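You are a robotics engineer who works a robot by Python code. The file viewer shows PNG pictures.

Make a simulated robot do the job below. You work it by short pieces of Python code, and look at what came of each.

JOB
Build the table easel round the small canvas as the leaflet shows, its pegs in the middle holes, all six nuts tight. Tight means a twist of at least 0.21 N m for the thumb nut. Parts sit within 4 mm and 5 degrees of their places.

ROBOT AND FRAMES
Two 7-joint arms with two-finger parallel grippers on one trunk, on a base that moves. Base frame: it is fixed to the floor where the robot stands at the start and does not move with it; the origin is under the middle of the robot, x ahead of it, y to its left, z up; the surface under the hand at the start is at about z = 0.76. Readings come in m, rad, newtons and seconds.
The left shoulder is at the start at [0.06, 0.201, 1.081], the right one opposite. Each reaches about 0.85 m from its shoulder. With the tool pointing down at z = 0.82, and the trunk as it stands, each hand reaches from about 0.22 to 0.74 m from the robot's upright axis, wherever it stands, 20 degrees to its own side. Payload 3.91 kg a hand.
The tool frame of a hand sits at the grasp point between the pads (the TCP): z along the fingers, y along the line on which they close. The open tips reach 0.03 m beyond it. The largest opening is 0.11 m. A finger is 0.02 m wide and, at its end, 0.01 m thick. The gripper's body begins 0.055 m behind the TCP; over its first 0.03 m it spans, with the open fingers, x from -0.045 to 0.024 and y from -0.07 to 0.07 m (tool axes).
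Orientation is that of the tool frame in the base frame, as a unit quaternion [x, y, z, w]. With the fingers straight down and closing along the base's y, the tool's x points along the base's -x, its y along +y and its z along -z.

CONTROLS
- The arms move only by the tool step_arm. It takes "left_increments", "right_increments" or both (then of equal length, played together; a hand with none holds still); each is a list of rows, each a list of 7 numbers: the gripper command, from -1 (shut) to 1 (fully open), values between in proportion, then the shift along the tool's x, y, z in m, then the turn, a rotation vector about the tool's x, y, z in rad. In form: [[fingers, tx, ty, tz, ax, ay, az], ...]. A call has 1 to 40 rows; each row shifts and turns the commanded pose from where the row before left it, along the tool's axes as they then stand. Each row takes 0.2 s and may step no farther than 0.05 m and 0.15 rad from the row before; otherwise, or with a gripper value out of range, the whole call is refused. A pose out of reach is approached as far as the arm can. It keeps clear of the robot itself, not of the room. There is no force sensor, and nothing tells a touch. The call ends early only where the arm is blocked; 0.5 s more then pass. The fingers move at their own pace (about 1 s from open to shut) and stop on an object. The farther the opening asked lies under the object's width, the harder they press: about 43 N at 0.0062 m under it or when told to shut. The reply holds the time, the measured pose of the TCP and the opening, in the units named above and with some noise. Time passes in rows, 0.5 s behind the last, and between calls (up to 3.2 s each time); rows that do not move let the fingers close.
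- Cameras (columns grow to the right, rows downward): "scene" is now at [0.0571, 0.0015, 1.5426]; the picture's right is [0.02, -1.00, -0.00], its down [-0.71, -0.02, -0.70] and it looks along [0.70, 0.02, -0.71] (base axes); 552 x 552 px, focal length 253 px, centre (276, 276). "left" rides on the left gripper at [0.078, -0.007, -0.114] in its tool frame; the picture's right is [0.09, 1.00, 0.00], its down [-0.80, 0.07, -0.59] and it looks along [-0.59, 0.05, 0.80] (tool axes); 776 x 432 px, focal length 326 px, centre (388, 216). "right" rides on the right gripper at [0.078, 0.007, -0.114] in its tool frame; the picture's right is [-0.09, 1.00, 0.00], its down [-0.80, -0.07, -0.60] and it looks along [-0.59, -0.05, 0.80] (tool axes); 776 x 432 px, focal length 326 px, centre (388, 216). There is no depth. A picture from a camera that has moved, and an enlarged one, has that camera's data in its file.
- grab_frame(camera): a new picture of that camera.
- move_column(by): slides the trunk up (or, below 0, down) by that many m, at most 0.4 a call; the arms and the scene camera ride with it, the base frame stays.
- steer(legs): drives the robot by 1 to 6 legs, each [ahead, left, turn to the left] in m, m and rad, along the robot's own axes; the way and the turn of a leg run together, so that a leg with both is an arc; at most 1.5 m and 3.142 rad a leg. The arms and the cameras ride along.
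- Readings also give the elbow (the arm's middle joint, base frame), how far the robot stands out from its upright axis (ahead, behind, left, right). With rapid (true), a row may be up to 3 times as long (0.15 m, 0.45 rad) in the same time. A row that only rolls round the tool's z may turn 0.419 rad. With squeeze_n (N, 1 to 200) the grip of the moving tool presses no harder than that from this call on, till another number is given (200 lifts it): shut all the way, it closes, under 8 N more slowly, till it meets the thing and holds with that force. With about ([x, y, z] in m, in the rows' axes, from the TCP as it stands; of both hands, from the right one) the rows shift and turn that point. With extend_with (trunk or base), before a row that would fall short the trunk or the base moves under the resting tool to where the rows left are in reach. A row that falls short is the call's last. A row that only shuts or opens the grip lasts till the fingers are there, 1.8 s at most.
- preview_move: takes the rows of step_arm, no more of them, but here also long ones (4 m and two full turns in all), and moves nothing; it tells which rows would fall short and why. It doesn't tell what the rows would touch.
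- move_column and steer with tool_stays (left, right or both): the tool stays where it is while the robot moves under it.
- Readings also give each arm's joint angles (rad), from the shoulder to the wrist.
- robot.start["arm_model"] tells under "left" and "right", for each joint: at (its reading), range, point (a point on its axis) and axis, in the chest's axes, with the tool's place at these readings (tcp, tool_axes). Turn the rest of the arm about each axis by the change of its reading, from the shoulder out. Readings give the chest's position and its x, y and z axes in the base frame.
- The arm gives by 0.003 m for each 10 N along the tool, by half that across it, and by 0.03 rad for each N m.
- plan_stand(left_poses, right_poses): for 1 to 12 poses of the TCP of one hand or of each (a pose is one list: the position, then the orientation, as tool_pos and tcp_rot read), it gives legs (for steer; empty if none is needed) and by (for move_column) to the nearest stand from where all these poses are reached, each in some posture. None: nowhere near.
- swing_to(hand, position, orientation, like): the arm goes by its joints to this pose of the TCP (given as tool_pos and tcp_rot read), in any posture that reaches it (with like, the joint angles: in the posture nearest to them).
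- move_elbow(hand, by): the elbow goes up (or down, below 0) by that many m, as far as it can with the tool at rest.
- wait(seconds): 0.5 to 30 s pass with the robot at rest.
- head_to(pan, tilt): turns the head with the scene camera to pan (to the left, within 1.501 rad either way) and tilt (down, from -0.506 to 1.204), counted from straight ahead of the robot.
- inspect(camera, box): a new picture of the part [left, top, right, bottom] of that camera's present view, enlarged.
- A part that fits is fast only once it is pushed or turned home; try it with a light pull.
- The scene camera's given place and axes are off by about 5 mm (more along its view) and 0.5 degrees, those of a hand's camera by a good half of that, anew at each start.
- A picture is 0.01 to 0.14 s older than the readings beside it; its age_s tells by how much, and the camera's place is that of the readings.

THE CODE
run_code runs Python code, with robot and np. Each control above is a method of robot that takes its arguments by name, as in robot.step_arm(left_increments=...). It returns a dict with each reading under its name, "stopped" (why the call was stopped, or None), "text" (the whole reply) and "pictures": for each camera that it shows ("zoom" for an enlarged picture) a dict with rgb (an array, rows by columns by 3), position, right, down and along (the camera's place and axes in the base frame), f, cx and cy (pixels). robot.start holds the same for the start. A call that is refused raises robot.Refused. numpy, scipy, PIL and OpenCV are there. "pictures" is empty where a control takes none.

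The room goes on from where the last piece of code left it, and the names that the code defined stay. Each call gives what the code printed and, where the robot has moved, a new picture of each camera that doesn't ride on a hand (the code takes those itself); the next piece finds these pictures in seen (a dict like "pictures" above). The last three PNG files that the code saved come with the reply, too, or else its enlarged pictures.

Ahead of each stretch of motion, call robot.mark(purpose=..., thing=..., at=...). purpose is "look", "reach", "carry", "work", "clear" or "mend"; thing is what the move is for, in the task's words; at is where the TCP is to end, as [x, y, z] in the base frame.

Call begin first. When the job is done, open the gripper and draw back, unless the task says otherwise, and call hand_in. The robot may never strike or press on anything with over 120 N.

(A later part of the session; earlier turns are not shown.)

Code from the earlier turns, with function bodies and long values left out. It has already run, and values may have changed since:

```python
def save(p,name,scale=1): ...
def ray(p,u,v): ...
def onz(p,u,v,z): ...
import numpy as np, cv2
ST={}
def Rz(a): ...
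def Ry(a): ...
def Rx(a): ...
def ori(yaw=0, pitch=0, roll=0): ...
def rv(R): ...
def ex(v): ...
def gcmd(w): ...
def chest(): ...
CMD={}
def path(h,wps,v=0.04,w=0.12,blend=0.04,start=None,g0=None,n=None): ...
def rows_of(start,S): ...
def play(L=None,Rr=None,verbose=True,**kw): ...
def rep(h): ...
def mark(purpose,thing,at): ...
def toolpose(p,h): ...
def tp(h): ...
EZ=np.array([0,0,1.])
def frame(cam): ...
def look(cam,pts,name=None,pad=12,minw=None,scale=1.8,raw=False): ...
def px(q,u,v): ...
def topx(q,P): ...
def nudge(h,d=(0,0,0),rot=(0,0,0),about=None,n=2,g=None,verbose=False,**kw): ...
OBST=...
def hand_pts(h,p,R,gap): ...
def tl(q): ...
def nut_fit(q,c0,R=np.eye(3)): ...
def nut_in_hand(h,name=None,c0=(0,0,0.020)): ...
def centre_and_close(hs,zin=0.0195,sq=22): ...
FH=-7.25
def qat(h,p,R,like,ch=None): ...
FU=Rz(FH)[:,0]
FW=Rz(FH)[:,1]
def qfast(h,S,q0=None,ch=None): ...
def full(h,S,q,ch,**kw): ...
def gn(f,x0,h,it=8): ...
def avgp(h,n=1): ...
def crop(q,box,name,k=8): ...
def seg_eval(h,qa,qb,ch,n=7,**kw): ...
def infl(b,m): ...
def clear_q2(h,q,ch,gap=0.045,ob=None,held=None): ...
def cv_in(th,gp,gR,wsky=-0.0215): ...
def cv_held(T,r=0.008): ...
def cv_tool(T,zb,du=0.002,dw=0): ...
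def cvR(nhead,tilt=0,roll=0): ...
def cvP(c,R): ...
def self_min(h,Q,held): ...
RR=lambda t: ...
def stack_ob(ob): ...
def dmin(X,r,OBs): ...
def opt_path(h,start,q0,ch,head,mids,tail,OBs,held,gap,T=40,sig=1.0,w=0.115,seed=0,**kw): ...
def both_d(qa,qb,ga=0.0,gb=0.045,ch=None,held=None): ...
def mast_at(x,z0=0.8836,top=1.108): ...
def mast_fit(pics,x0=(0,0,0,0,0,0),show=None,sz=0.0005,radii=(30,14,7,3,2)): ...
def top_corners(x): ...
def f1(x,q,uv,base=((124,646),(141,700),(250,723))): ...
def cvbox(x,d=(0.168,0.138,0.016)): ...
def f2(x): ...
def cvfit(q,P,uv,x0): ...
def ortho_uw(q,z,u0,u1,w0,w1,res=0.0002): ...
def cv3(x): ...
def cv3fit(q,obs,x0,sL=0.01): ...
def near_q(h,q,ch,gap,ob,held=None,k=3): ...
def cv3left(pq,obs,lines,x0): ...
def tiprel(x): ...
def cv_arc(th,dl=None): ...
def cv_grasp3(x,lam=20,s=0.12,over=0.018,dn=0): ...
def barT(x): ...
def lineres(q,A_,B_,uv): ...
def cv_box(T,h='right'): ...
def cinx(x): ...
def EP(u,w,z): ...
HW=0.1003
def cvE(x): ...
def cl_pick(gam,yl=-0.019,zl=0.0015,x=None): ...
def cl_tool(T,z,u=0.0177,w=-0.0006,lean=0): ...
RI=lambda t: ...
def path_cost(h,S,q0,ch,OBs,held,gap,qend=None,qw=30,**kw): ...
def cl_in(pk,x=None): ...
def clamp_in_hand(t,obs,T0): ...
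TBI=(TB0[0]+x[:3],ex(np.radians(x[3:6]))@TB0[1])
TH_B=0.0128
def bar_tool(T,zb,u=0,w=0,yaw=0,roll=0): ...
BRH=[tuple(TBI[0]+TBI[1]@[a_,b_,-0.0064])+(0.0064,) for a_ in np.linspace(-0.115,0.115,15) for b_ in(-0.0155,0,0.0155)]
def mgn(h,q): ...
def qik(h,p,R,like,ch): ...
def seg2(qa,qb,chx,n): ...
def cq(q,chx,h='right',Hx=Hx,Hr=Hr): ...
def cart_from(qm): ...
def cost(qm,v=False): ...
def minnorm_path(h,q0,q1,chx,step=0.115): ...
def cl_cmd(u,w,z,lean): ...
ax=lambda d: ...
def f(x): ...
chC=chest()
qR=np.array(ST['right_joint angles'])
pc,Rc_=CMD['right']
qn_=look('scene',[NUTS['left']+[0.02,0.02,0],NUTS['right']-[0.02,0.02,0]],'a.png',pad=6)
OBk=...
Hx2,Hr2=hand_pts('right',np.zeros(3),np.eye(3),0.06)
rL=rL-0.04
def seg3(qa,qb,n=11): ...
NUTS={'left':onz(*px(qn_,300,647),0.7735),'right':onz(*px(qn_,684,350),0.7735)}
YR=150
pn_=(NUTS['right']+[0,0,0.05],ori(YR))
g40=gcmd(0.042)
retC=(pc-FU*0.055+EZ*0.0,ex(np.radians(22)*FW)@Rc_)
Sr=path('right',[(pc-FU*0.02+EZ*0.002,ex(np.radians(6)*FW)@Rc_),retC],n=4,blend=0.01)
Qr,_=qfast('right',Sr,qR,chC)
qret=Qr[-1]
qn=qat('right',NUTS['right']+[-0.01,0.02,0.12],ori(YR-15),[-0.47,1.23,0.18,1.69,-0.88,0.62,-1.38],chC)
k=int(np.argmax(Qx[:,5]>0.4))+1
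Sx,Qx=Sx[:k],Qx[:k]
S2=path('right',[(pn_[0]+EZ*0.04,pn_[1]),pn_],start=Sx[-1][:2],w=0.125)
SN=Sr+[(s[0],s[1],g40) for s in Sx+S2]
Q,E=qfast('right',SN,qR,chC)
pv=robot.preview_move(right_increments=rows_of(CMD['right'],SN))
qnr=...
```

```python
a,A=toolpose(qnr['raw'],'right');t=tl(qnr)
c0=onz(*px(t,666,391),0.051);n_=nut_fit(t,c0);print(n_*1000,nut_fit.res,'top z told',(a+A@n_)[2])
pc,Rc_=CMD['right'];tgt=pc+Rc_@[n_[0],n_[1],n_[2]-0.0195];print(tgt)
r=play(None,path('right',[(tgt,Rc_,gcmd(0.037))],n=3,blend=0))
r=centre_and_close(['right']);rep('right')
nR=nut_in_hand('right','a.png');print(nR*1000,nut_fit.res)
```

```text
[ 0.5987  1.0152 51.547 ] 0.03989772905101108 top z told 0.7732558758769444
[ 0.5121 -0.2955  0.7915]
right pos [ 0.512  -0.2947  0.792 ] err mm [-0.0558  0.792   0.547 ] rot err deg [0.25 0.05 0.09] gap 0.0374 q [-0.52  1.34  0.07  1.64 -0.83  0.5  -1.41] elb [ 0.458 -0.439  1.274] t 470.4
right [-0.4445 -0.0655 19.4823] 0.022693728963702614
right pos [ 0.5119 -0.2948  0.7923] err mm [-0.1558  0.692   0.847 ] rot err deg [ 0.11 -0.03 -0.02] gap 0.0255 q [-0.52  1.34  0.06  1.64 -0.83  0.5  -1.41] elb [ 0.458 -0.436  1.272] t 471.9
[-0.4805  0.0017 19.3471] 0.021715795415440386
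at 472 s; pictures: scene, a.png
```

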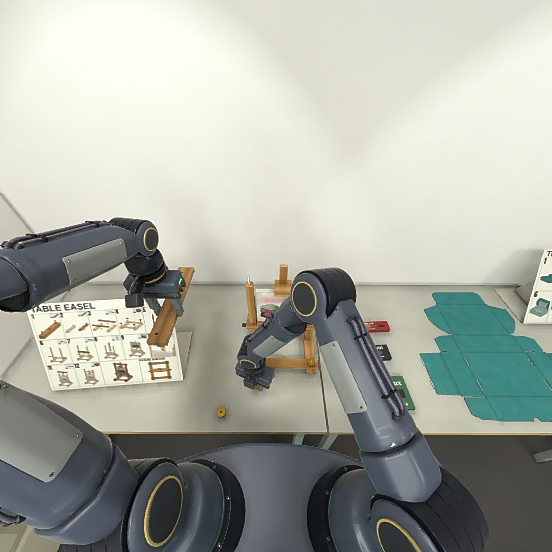

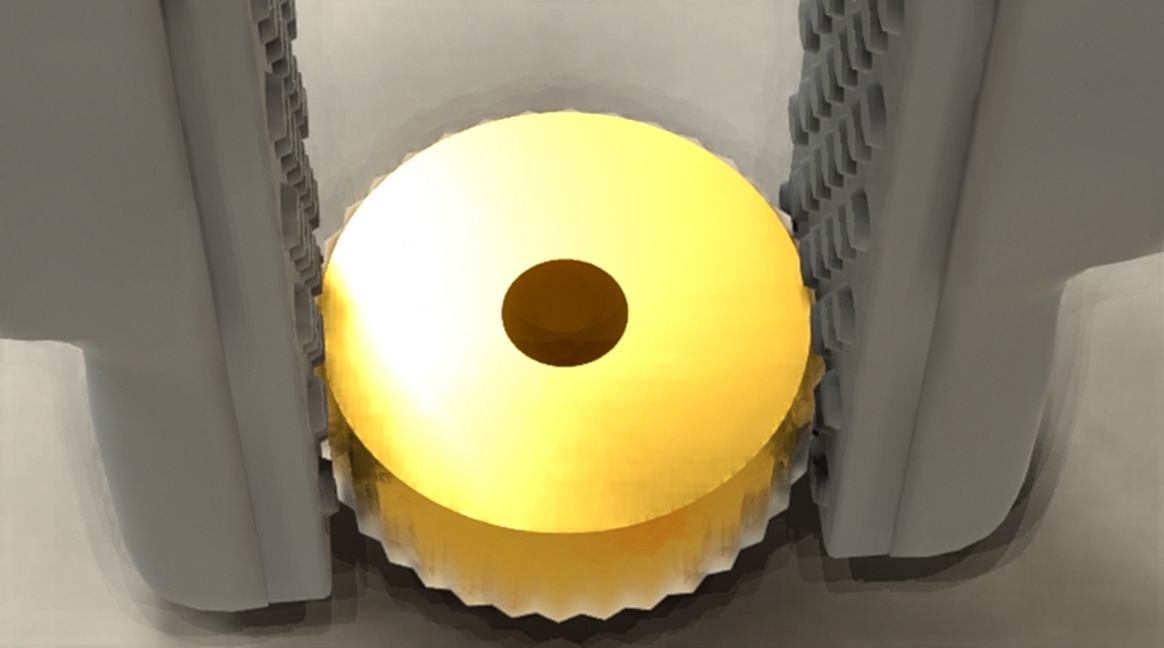

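```python
qR=np.array(ST['right_joint angles']);qL=np.array(ST['left_joint angles']);pc,Rc_=CMD['right'];pl_,Rl_=CMD['left']
waitR=(EP(-0.07,-0.28,1.15),ori(158))
SR=path('right',[(pc+EZ*0.07-FU*0.01,Rc_,-1,0.025),(EP(-0.18,-0.08,1.02),ori(152)),waitR])
hiB=bar_tool(TBI,1.124,0.026)
SL=path('left',[(EP(-0.05,0.16,1.18),ori(45)),(hiB[0]+EZ*0.022+FW*0.03,ex(np.radians(-6)*EZ)@hiB[1]),hiB],w=0.12)
NH=[(0,0,0.026,0.015)]
qR1=full('right',SR,qR,chC,gap=0.028,held=NH);qL1=full('left',SL,qL,chC,gap=0.044,held=BRH)
QR_,_=qfast('right',SR,qR,chC);QL_,_=qfast('left',SL,qL,chC);print(len(SR),len(SL))
for dly in(3,6,9):
    N=max(len(QR_),len(QL_)+dly);print(dly,[round(1000*both_d(QL_[int(np.clip(i-dly,0,len(QL_)-1))],QR_[min(i,len(QR_)-1)],0.044,0.028)) for i in range(N)])
```

```text
right n 18 ik err 0.0 q end [ 0.2   0.39  0.26  1.46 -0.46  1.34 -2.74] min margin [1.72 0.74 2.28 0.64 2.04 0.67 0.26] elb [ 0.265 -0.67   1.426] | near: {'hand-table': (9, 0), 'hand-fr1': (28, 0), 'hand-fr3': (36, 0), 'hand-nutFL': (35, 0), 'held-table': (-2, 0), 'held-fr1': (29, 0), 'held-fr3': (40, 0), 'held-nutFL': (43, 1)}
      alt end [ 0.22  0.39  0.29  1.46 -0.47  1.35 -2.73] max dq [0.08 0.11 0.03 0.11 0.04 0.07 0.14]
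left n 16 ik err 0.0 q end [-0.56  1.08 -0.12  0.61 -0.2   1.62  2.08] min margin [1.69 0.98 2.44 0.58 2.49 0.38 0.92] elb [ 0.451 -0.25   1.345] | near: {'hand-mast': (26, 15), 'held-mast': (15, 15), 'held-studML': (26, 15), 'held-studMR': (26, 15)}
      alt end [-0.55  1.08 -0.11  0.61 -0.21  1.62  2.09] max dq [0.05 0.11 0.02 0.16 0.02 0.06 0.15]
18 16
3 [155, 151, 144, 136, 135, 141, 146, 154, 158, 154, 154, 156, 157, 152, 146, 143, 143, 134, 122, 115]
6 [155, 151, 144, 136, 137, 149, 164, 179, 192, 204, 214, 216, 219, 224, 231, 234, 231, 214, 189, 162, 137, 122, 115]
9 [155, 151, 144, 136, 137, 149, 164, 182, 205, 231, 254, 267, 267, 267, 267, 267, 267, 267, 267, 255, 220, 189, 162, 137, 122, 115]
at 472 s; pictures: none, as the robot has not moved
```

```python
SLd=[(pl_,Rl_,-1)]*3+SL;SRd=SR+[SR[-1]]*(len(SLd)-len(SR))
mark('carry','top bar',bar_tool(TBI,1.0725)[0])
r=play(SLd,SRd)
a,A=tp('left')
qb4=look('left',[a+A@[x_,y_,0.03] for x_ in(-0.045,0.072) for y_ in(-0.045,0.045)],'b.png',pad=10)
qe=look('scene',[EP(0,0.13,1.02),EP(0,-0.13,1.02),EP(0,0.13,1.14),EP(0.05,0,1.15)],'a.png',pad=4)
pr_=frame('right');save(pr_,'c.png',1.6)
```

```text
left pos [ 0.7005 -0.4345  1.1554] err mm [-1.3297 -0.1343  0.1822] rot err deg [ 0.3  -0.12 -0.14] gap 0.0432 q [-0.56  1.06 -0.14  0.65 -0.2   1.6   2.09] elb [ 0.446 -0.249  1.353] t 476.8
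right pos [ 0.5667 -0.6662  1.1502] err mm [-1.9171 -0.5858  0.2   ] rot err deg [ 0.23 -0.04 -0.15] gap 0.0254 q [ 0.23  0.38  0.3   1.48 -0.47  1.34 -2.73] elb [ 0.262 -0.672  1.43 ] t 476.8
at 477 s; pictures: scene, b.png, a.png, c.png
```

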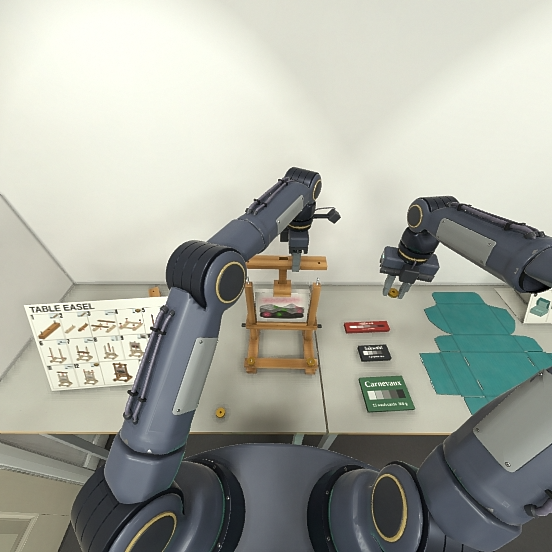

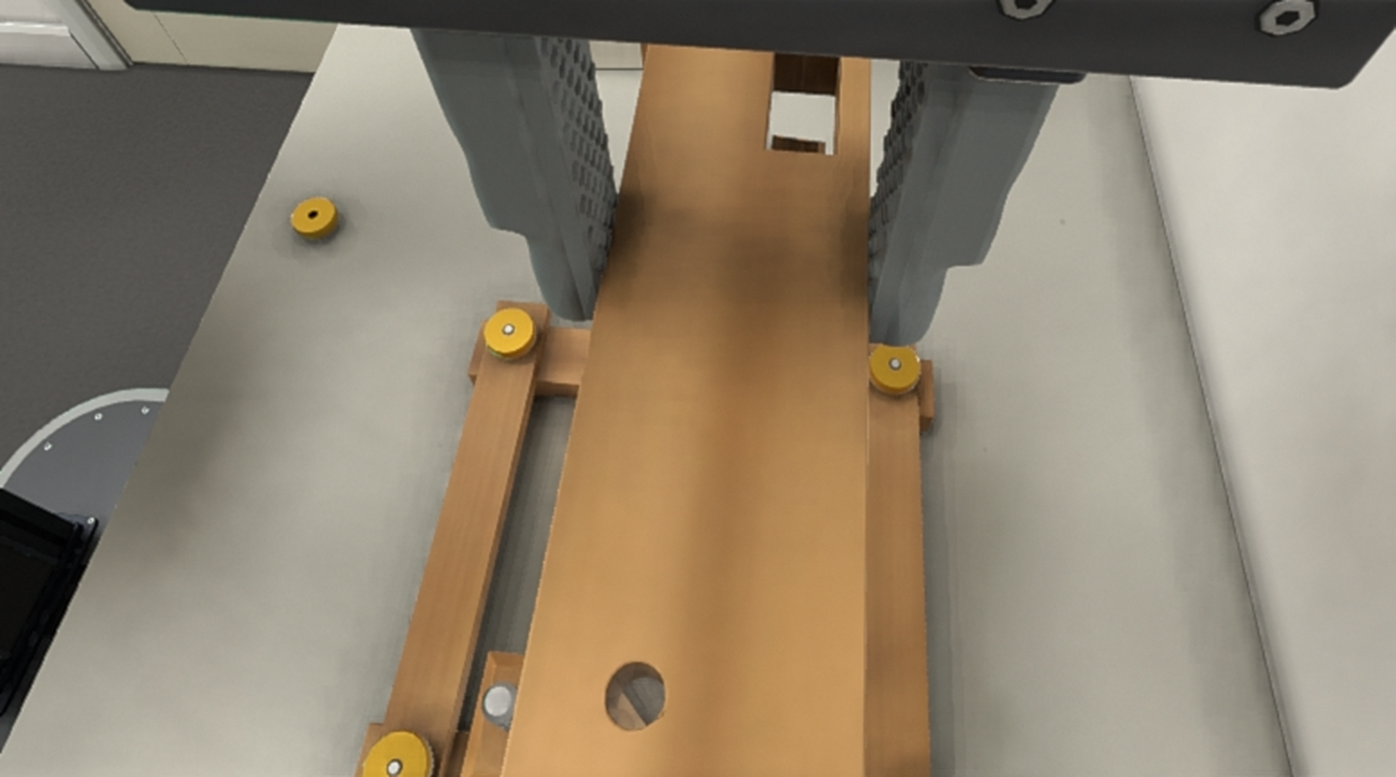

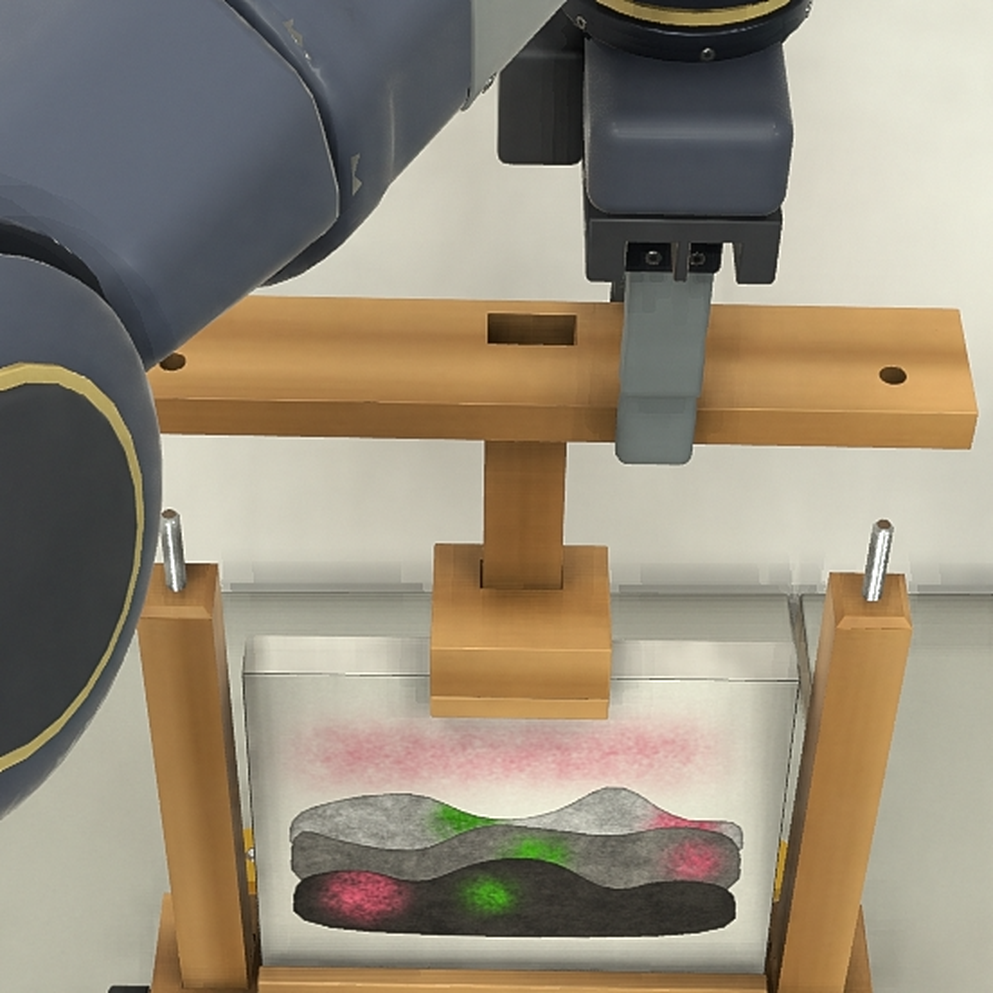

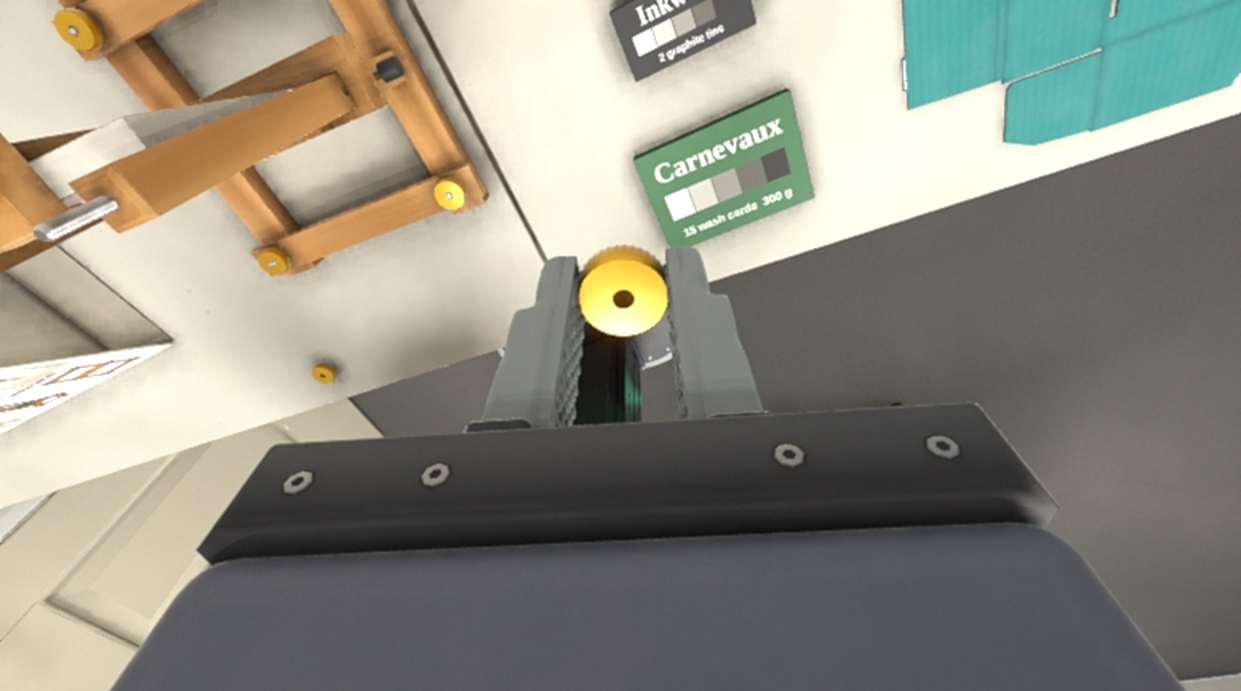

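```python
def bar_in_hand(tb,obs,edges,T0):
    def f(x):
        c=T0[0]+x[:3];R=ex(np.radians(x[3:6])+1e-12)@T0[1];r=[]
        for P,uv in zip(((0.01245,0.0095-0.00655,0),(0.01245,0.0095+0.00655,0),(-0.01245,0.0095-0.00655,-0.013),(-0.01245,0.0095+0.00655,-0.013),(0.1,-0.007,0)),obs):
            if uv: r+=list(np.ravel(topx(tb,c+R@P))-uv)
        for sg_,uvs in zip((-1,1),edges):
            for uv in uvs: r.append(lineres(tb,c+R@[-0.02,sg_*0.02195,0],c+R@[0.11,sg_*0.02195,0],uv))
        return np.r_[r,x[3]/0.2,x[4]/0.2]
    x=gn(f,[0]*6,[1e-3]*3+[0.3]*3);print('bar slip',(x[:3]*1000).round(2),x[3:6].round(2),np.abs(f(x)).max().round(1));return T0[0]+x[:3],ex(np.radians(x[3:6]))@T0[1]
tb=tl(qb4);TBI2=bar_in_hand(tb,[(765,149),(834,155),(771,91),(836,94),(636,696)],[[(647,45),(501,775)],[(871,58),(864,775)]],TBI)
def barE(x):
    R=Rz(FH+x[3])@Rx(x[4])@Ry(x[5])@Rz(-90);return EP(x[0],x[1],x[2])+R@[0,0.007,TH_B],R
def bar_fit(qe,tb,sc,sl,studs_s,posts_s,hand,x0,T):
    def f(x):
        c,R=barE(x);so=x[6:9];r=[];Pt={'L':EP(x[9],HW+x[10],1.1015),'R':EP(x[11],-HW+x[12],1.1015)}
        m=EP(x[13],x[14],1.1103);Rm_=Rz(FH)@Ry(6);Pt['m0']=m+Rm_@[-0.0055,0.012,-0.002];Pt['m1']=m+Rm_@[0.0055,0.012,-0.002];Pt['n0']=m+Rm_@[-0.0035,0.010,0];Pt['n1']=m+Rm_@[0.0035,0.010,0]
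        for P,uv in sc: r+=list(np.ravel(topx(qe,c+R@P+so))-uv)
        for (A1,B1),uv in sl: r.append(lineres(qe,c+R@A1+so,c+R@B1+so,uv))
        for k,uv in studs_s.items(): r+=list(np.ravel(topx(qe,Pt[k]+so))-uv)
        for (k,a_,b_),uv in posts_s.items(): r+=list(np.ravel(topx(qe,Pt[k]+FU*0.011*a_+FW*0.011*b_-EZ*0.031+so))-uv)
        for k,uv in hand.items(): r+=list((np.ravel(topx(tb,T[0]+T[1]@(R.T@(Pt[k]-c))))-uv)/(1 if k in'LR' else 2))
        Rt=R@T[1].T;a_,A_t=tp('left');er=np.degrees(rv(Rt@CMD['left'][1].T))
        return np.r_[r,so/0.002,(x[9]+x[11])/0.0001,(x[10]+x[12])/0.0001,x[9]/0.002,x[10]/0.001,(x[13]-0.0407)/0.003,x[14]/0.002,er/0.3]
    x=gn(f,x0,[1e-3]*3+[0.3]*3+[1e-3]*9);k=np.array([1000]*3+[1]*3+[1000]*9)
    print('bar u,w,z',(x[:3]*1000).round(2),'yaw,roll,pitch',x[3:6].round(2),'so',(x[6:9]*1000).round(1),'studs L',(x[9:11]*1000).round(2),'R',(x[11:13]*1000).round(2),'mast',(x[13:]*1000).round(2));print(f(x).round(1));print((gn.sd*k).round(2));return x
SC=[((-0.1,-0.007,0),(173,361)),((0.1,-0.007,0),(893,375)),((-0.01245,0.01605,0),(488,313)),((0.01245,0.01605,0),(577,314)),((0.01245,0.00295,0),(577,346)),((-0.01245,0.00295,0),(487,345))]
SLn=[(((-0.1,-0.02195,0),(0.1,-0.02195,0)),(162,400)),(((-0.1,-0.02195,0),(0.1,-0.02195,0)),(977,413)),(((-0.1,-0.02195,-TH_B),(0.1,-0.02195,-TH_B)),(162,433)),(((-0.1,-0.02195,-TH_B),(0.1,-0.02195,-TH_B)),(971,449)),(((-0.1,0.02195,0),(0.1,0.02195,0)),(959,309)),(((-0.1,0.02195,0),(0.1,0.02195,0)),(250,295))]
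XB=bar_fit(qe,tb,SC,SLn,{'L':(170,513),'R':(883,524)},{('L',-1,-1):(221,618),('R',-1,1):(835,628),('R',-1,-1):(911,629)},{'R':(497,702),'m0':(773,135),'m1':(826,141)},[0.026,0,1.124,0,0,0,0,0,0,0,0,0,0,0.04,0],TBI2)
```

```text
bar slip [ 0.02  0.37 -0.04] [ 0.04 -0.09 -0.15] 2.6
bar u,w,z [  24.94   -0.37 1123.02] yaw,roll,pitch [-0.1   0.35 -0.09] so [ 2.1 -1.3 -0.3] studs L [ 0.31 -0.8 ] R [-0.31  0.8 ] mast [41.79 -0.51]
[-0.5  1.2 -0.7  0.6  0.1  0.3 -1.3  0.9 -0.7 -0.2  0.6 -0.9 -1.2  1.1 -0.6 -1.3 -0.7  0.3  3.9  0.7  0.3  0.9 -4.1 -0.6  0.5 -0.3  1.7 -0.2  0.3 -1.1  0.9
 -0.2 -0.9  0.2  1.  -0.6 -0.1  0.   0.   0.2 -0.8  0.4 -0.3  0.8 -0.3 -0.9]
[0.4  0.16 0.43 0.21 0.19 0.24 0.68 0.15 0.73 0.18 0.16 0.18 0.17 0.53 0.58]
at 477 s; pictures: none, as the robot has not moved
```

```python
def bar_move(X,u,w,z,yaw=0,roll=0,pitch=None,start=None):
    """commanded pose that takes the bar from the fitted X to the given one"""
    p_,R_=start or CMD['left'];c0,R0=barE(X);c1,R1=barE([u,w,z,yaw,roll,X[5] if pitch is None else pitch]);Q=R1@R0.T;return c1+Q@(p_-c0),Q@R_
b1=bar_move(XB,0.0252,-0.0004,1.1125,-0.15,0);b2=bar_move(XB,0.0248,-0.0004,1.1047,-0.15,0);b3=bar_move(XB,0.0,0.0,1.1047,-0.15,0)
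S=path('left',[b1+(-1,0.008),b2+(-1,0.004)],blend=0)+[b2+(-1,)]+path('left',[b3+(-1,)],start=b2,n=5,blend=0)
r=play(S,None)
a,A=tp('left')
qb4=look('left',[a+A@[x_,y_,0.03] for x_ in(-0.045,0.072) for y_ in(-0.045,0.045)],'b.png',pad=10)
qe=look('scene',[EP(0,0.13,1.02),EP(0,-0.13,1.02),EP(0,0.13,1.14),EP(0.05,0,1.15)],'a.png',pad=4)
qb5=look('left',[a+A@[x_,y_,0.03] for x_ in(0.05,0.074) for y_ in(-0.01,0.025)],'c.png',pad=5)
```

```text
left pos [ 0.6747 -0.4307  1.1373] err mm [-2.4315 -0.042   0.1974] rot err deg [ 0.09 -0.05 -0.02] gap 0.0432 q [-0.59  0.96 -0.14  0.89 -0.19  1.46  2.13] elb [ 0.43  -0.234  1.375] t 479.2
at 479 s; pictures: scene, b.png, a.png, c.png
```

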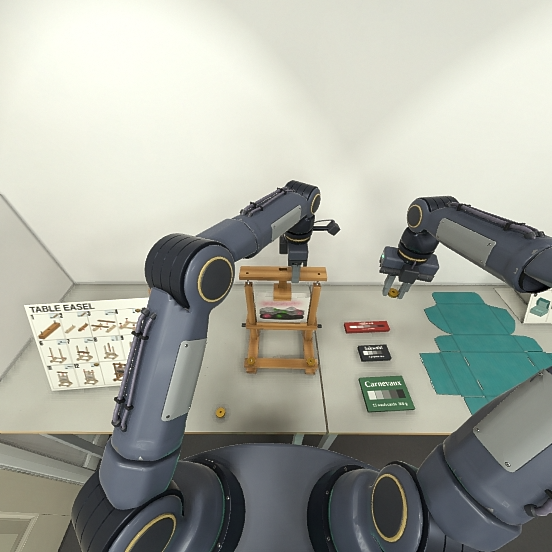

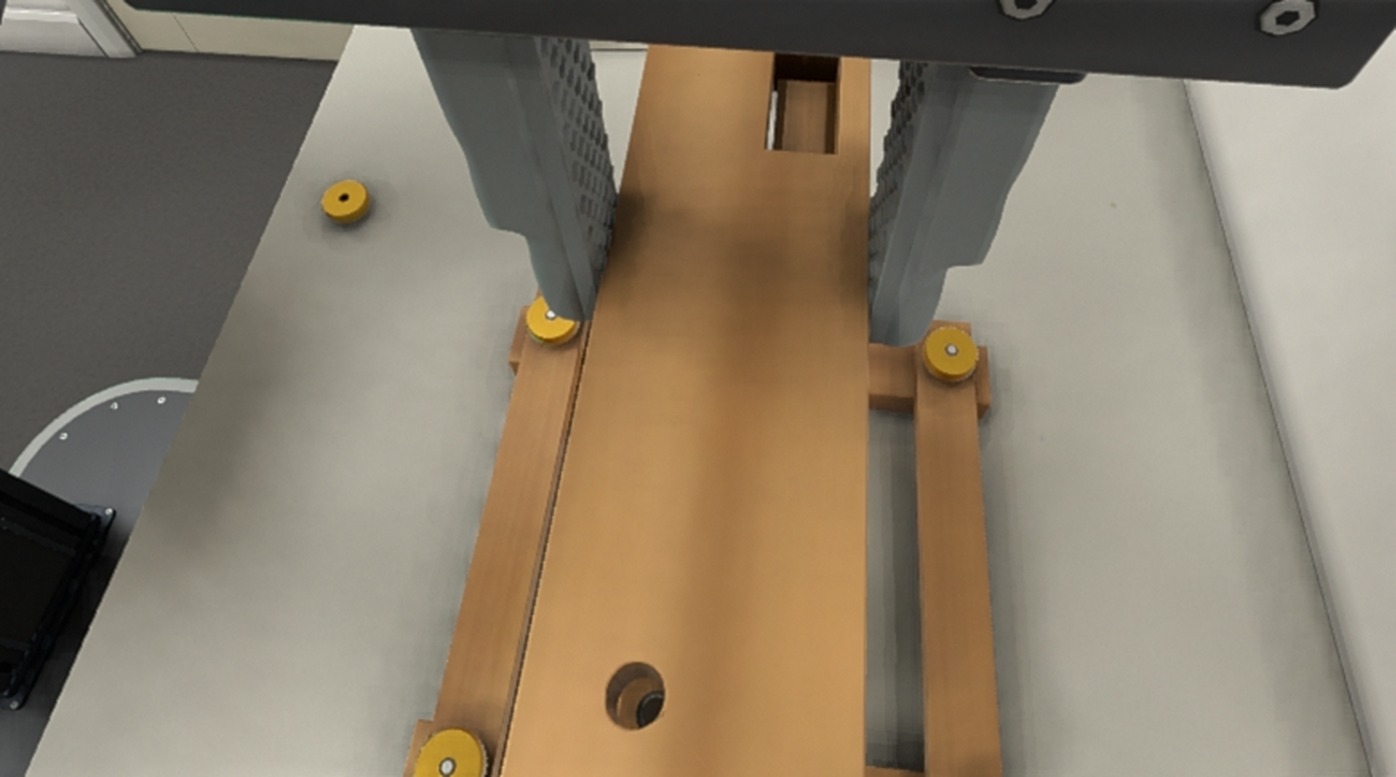

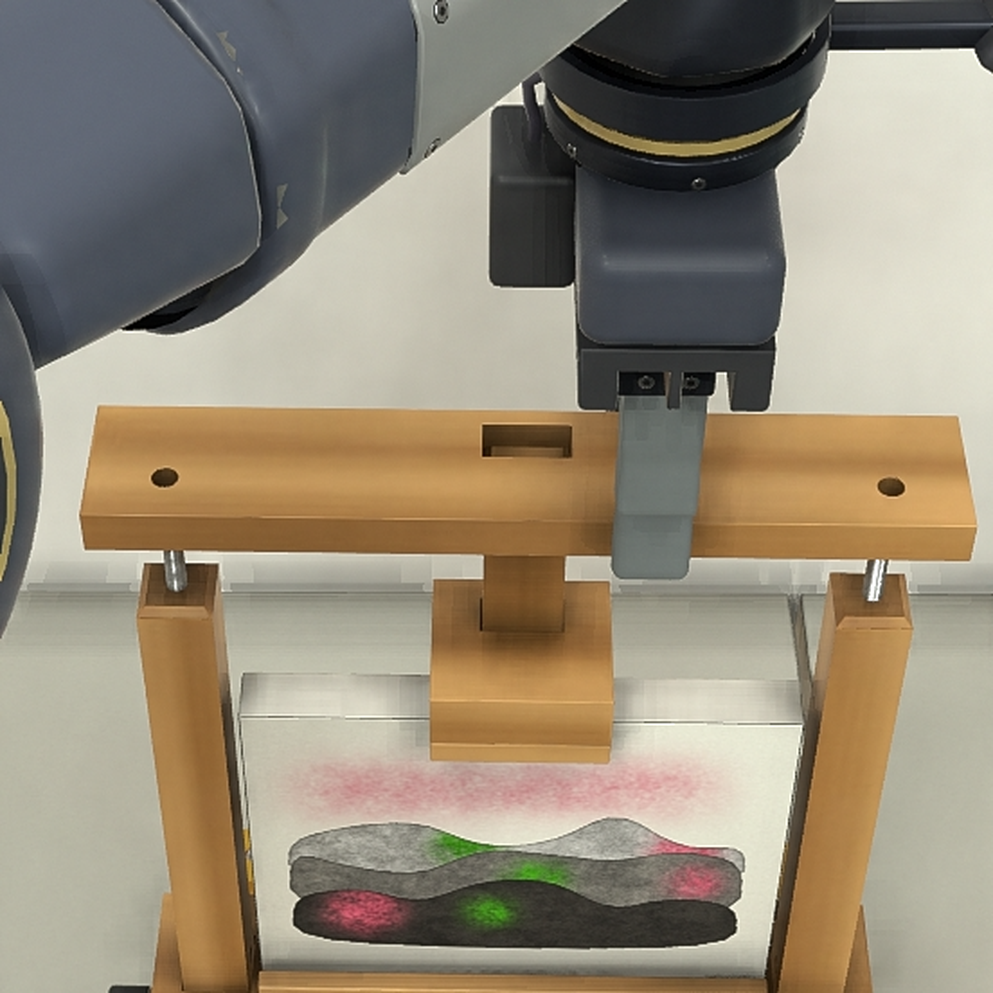

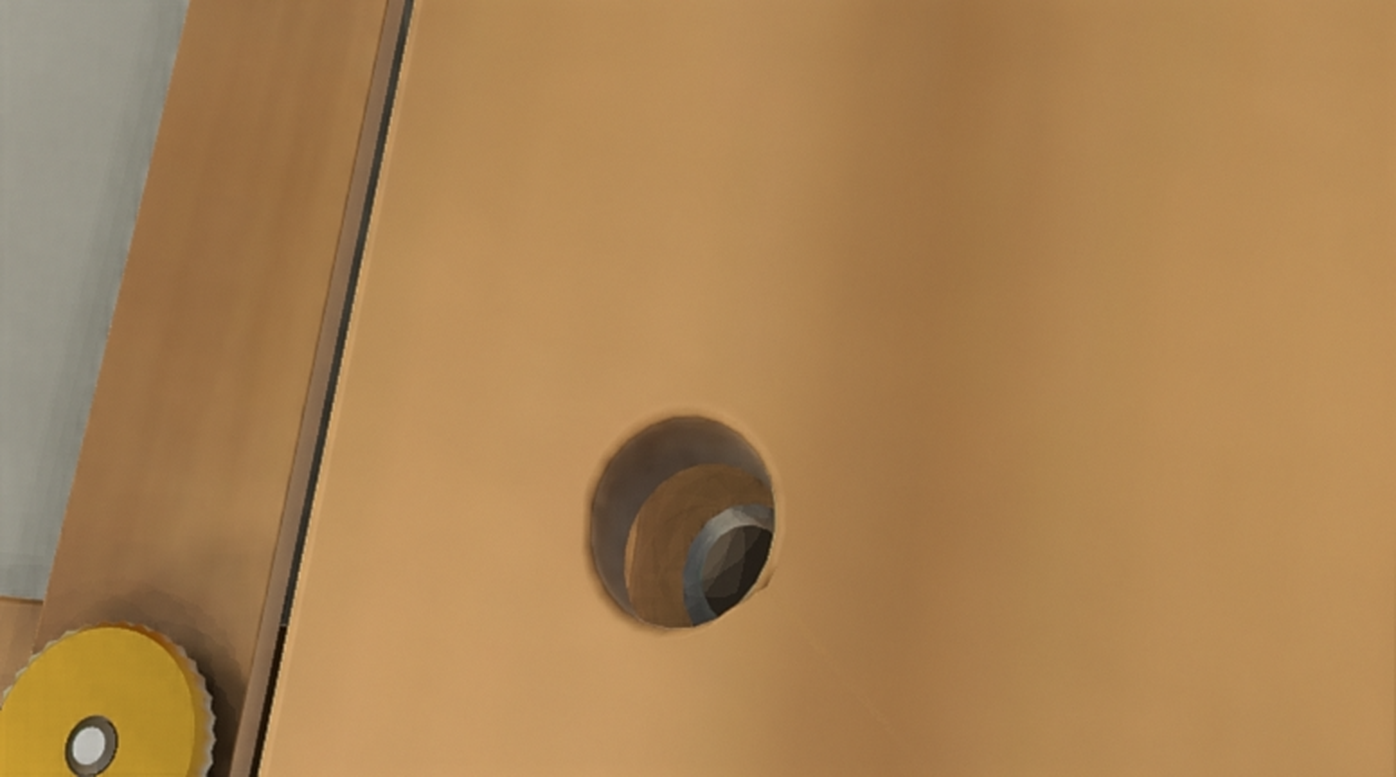

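```python
tb5=tl(qb5)
def onplane_t(t,uv,T,z):
    o,d=ray(*px(t,*uv));n_=T[1][:,2];P0=T[0]+n_*z;return T[1].T@(o+d*((P0-o)@n_)/(d@n_)-T[0])
print('hole top',onplane_t(tb5,(685,521),TBI2,0)*1000,'stud',onplane_t(tb5,(745,574),TBI2,-TH_B-0.0032)*1000)
SC=[((-0.1,-0.007,0),(164.5,477)),((0.1,-0.007,0),(891,486.5)),((-0.01245,0.01605,0),(483,424)),((0.01245,0.01605,0),(572,426)),((0.01245,0.00295,0),(572,458)),((-0.01245,0.00295,0),(482,457))]
SLn=[(((-0.1,-0.02195,0),(0.1,-0.02195,0)),(79,515)),(((-0.1,-0.02195,0),(0.1,-0.02195,0)),(976,527)),(((-0.1,-0.02195,-TH_B),(0.1,-0.02195,-TH_B)),(85,549)),(((-0.1,-0.02195,-TH_B),(0.1,-0.02195,-TH_B)),(970,560)),(((-0.1,0.02195,0),(0.1,0.02195,0)),(958,417)),(((-0.1,0.02195,0),(0.1,0.02195,0)),(99,405))]
XB2=bar_fit(qe,tb5,SC,SLn,{'L':(170,513),'R':(883,524)},{('L',-1,-1):(221,618),('R',-1,1):(835,628),('R',-1,-1):(912,629)},{'R':(745,574)},[0.0,0,1.1047,0,0,0,0,0,0,0,0,0,0,0.04,0],TBI2)
c,R=barE(XB2)
for k,sg_,P in(('L',-1,EP(XB2[9],HW+XB2[10],1.1015)),('R',1,EP(XB2[11],-HW+XB2[12],1.1015))):
    d=P-(c+R@[sg_*0.1,-0.007,-TH_B]);print(k,'stud - hole u,w,z',np.round(np.array([d@FU,d@FW,d[2]])*1000,2))
```

```text
hole top [99.9741 -6.8339 -0.    ] stud [100.2111  -5.5028 -16.    ]
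bar u,w,z [  -1.71    0.67 1104.93] yaw,roll,pitch [-0.03 -0.05  0.07] so [ 1.8 -1.2 -0. ] studs L [ 0.3  -0.79] R [-0.29  0.79] mast [40.7  0. ]
[ 0.   0.8 -0.5  0.8 -0.4  0.4 -1.1 -0.5 -0.4 -0.1  0.1 -0.2  0.3  0.3 -1.  -0.1 -0.9  0.1  3.9  0.8  0.6  0.9 -4.1 -0.6  0.8 -0.3  1.  -0.3  0.1 -0.3  0.9
 -0.6 -0.   0.   0.   0.1 -0.8  0.   0.   0.7  0.3 -0.5]
[0.39 0.15 0.42 0.2  0.2  0.24 0.6  0.13 0.64 0.18 0.14 0.18 0.14 3.   2.  ]
L stud - hole u,w,z [ 1.96 -1.16 -3.34]
R stud - hole u,w,z [ 1.47 -0.18 -3.51]
at 479 s; pictures: none, as the robot has not moved
```

```python
b4=bar_move(XB2,0.0001,0.0001,1.1033,-0.15,0)
r=play(path('left',[b4+(-1,)],n=2,blend=0),None)
a,A=tp('left')
qe=look('scene',[EP(0,0.13,1.02),EP(0,-0.13,1.02),EP(0,0.13,1.14),EP(0.05,0,1.15)],'a.png',pad=4)
qb5=look('left',[a+A@[x_,y_,0.03] for x_ in(0.05,0.074) for y_ in(-0.01,0.025)],'c.png',pad=5)
```

```text
left pos [ 0.6772 -0.4322  1.1361] err mm [-1.5816 -0.712   0.6523] rot err deg [ 0.2  -0.05  0.11] gap 0.0432 q [-0.59  0.97 -0.14  0.88 -0.19  1.46  2.12] elb [ 0.433 -0.236  1.375] t 480.0
at 480 s; pictures: scene, a.png, c.png
```

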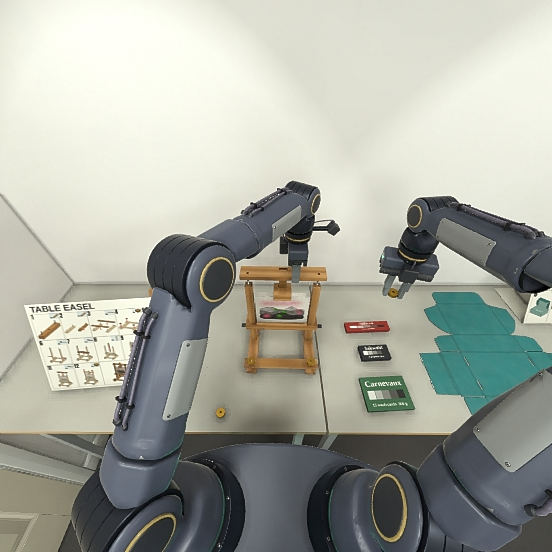

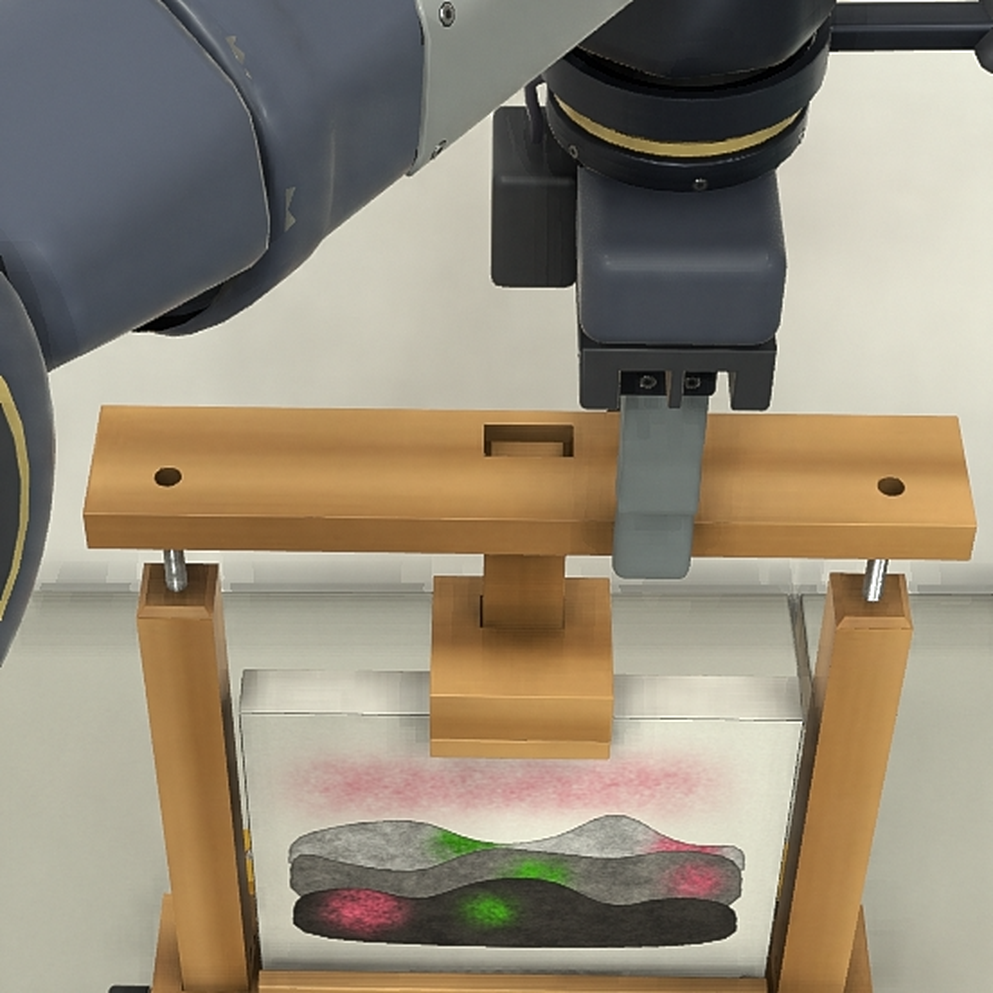

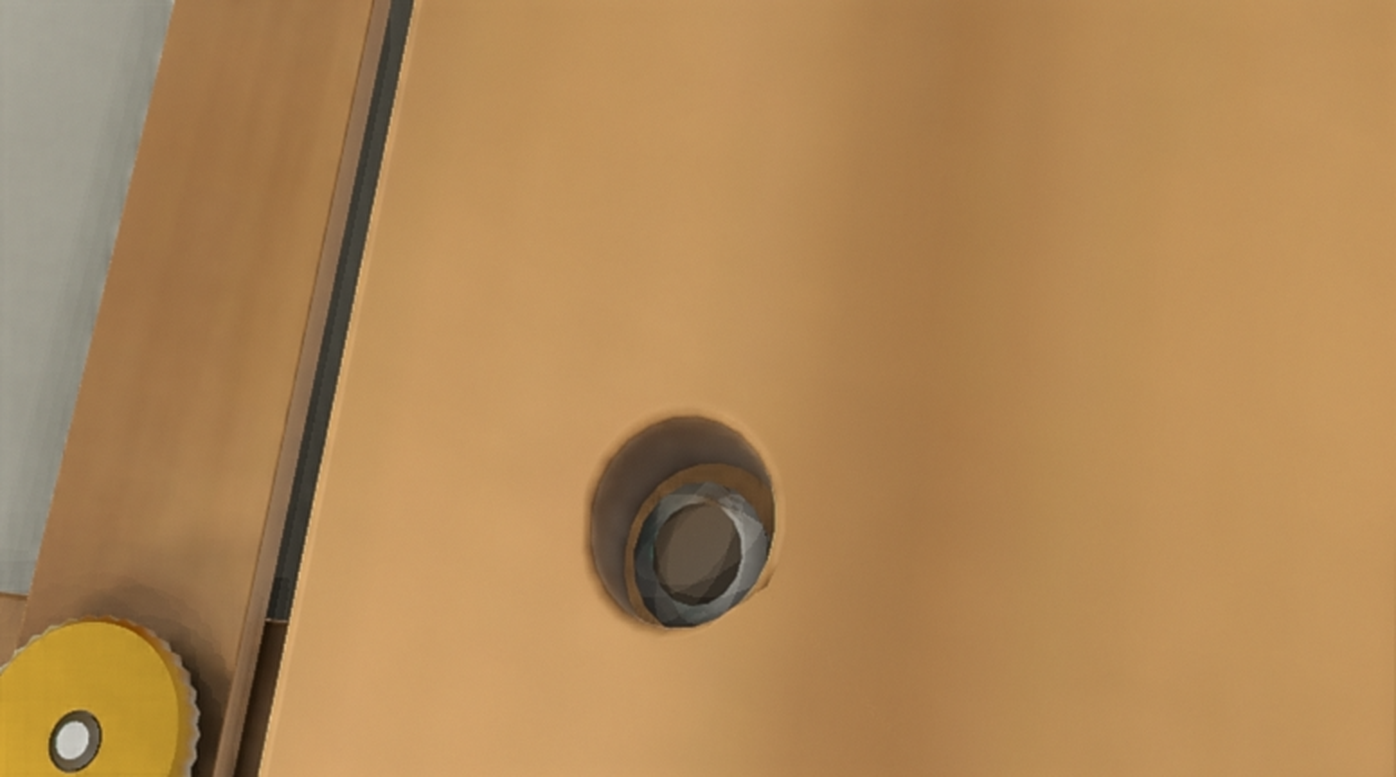

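```python
nudge('left',-EZ*0.009-FU*0.0004,n=3);rep('left')
a,A=tp('left')
qe=look('scene',[EP(0,0.13,1.02),EP(0,-0.13,1.02),EP(0,0.13,1.14),EP(0.05,0,1.15)],'a.png',pad=4)
qb5=look('left',[a+A@[x_,y_,0.03] for x_ in(0.05,0.074) for y_ in(-0.01,0.025)],'c.png',pad=5)
```

```text
left pos [ 0.6774 -0.4327  1.1287] err mm [-0.9848 -1.2625  2.2523] rot err deg [ 0.2  -0.05  0.11] gap 0.0432 q [-0.59  0.98 -0.14  0.9  -0.19  1.44  2.13] elb [ 0.431 -0.237  1.375] t 480.9
at 481 s; pictures: scene, a.png, c.png
```

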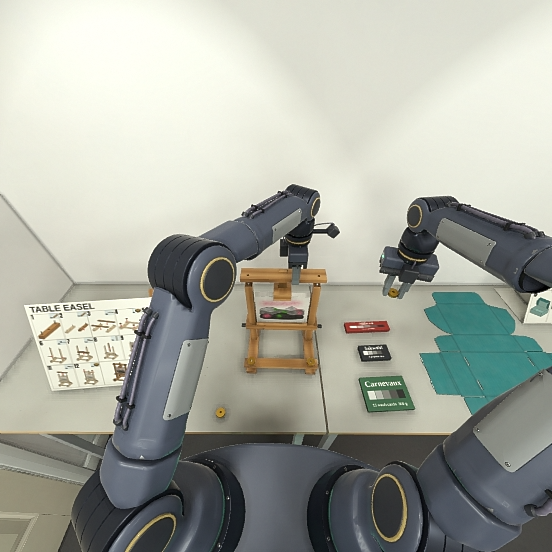

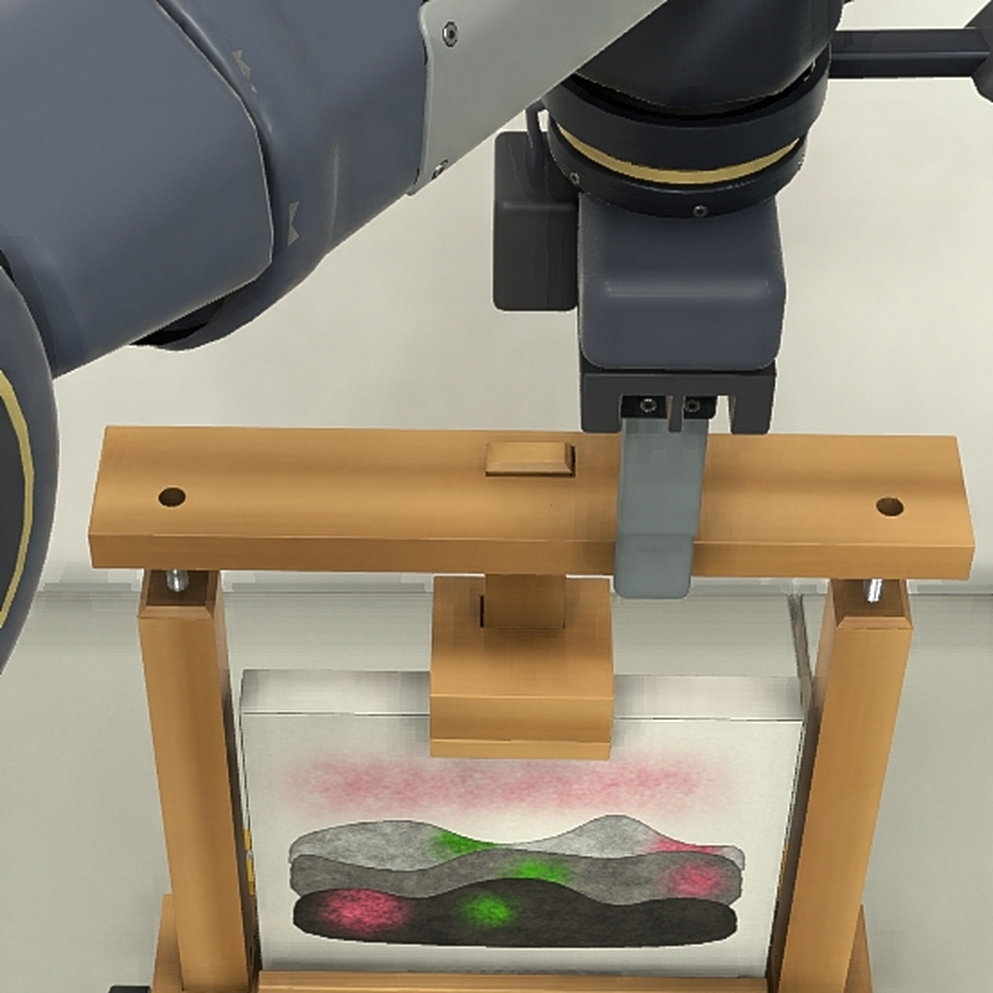

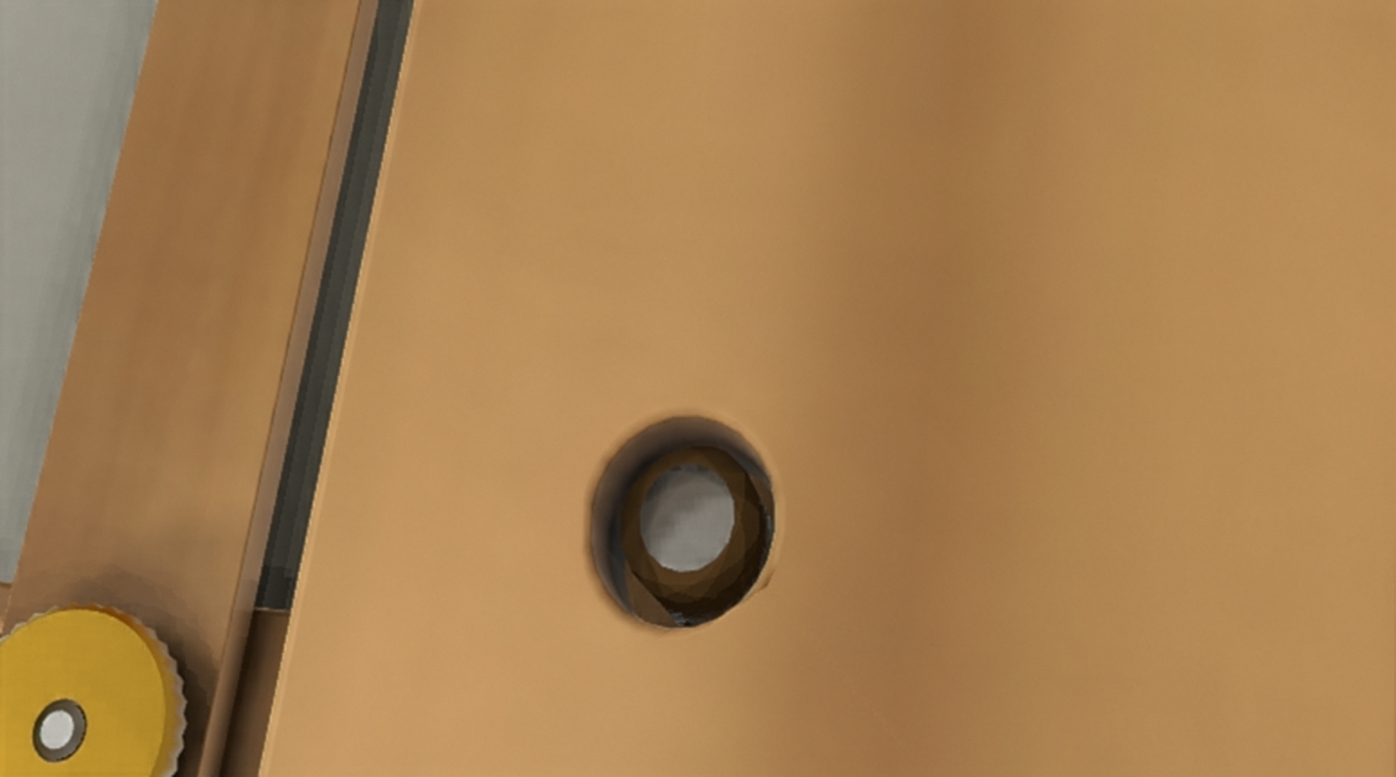

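```python
nudge('left',-EZ*0.0225+FW*0.0004,n=5);rep('left')
a,A=tp('left')
qe=look('scene',[EP(0,0.13,1.02),EP(0,-0.13,1.02),EP(0,0.13,1.14),EP(0.05,0,1.15)],'a.png',pad=4)
qb5=look('left',[a+A@[x_,y_,0.02] for x_ in(-0.045,0.074) for y_ in(-0.03,0.03)],'c.png',pad=5)
qrs=look('right',[EP(0,-HW,1.06),EP(0.03,-HW,1.11),EP(-0.02,-0.125,1.07)],'b.png',pad=10)
```

```text
left pos [ 0.6771 -0.4316  1.1055] err mm [-1.3353 -0.5593  1.5523] rot err deg [ 0.11 -0.13  0.11] gap 0.0432 q [-0.58  0.99 -0.14  0.95 -0.19  1.38  2.13] elb [ 0.435 -0.238  1.372] t 482.4
at 482 s; pictures: scene, a.png, c.png, b.png
```

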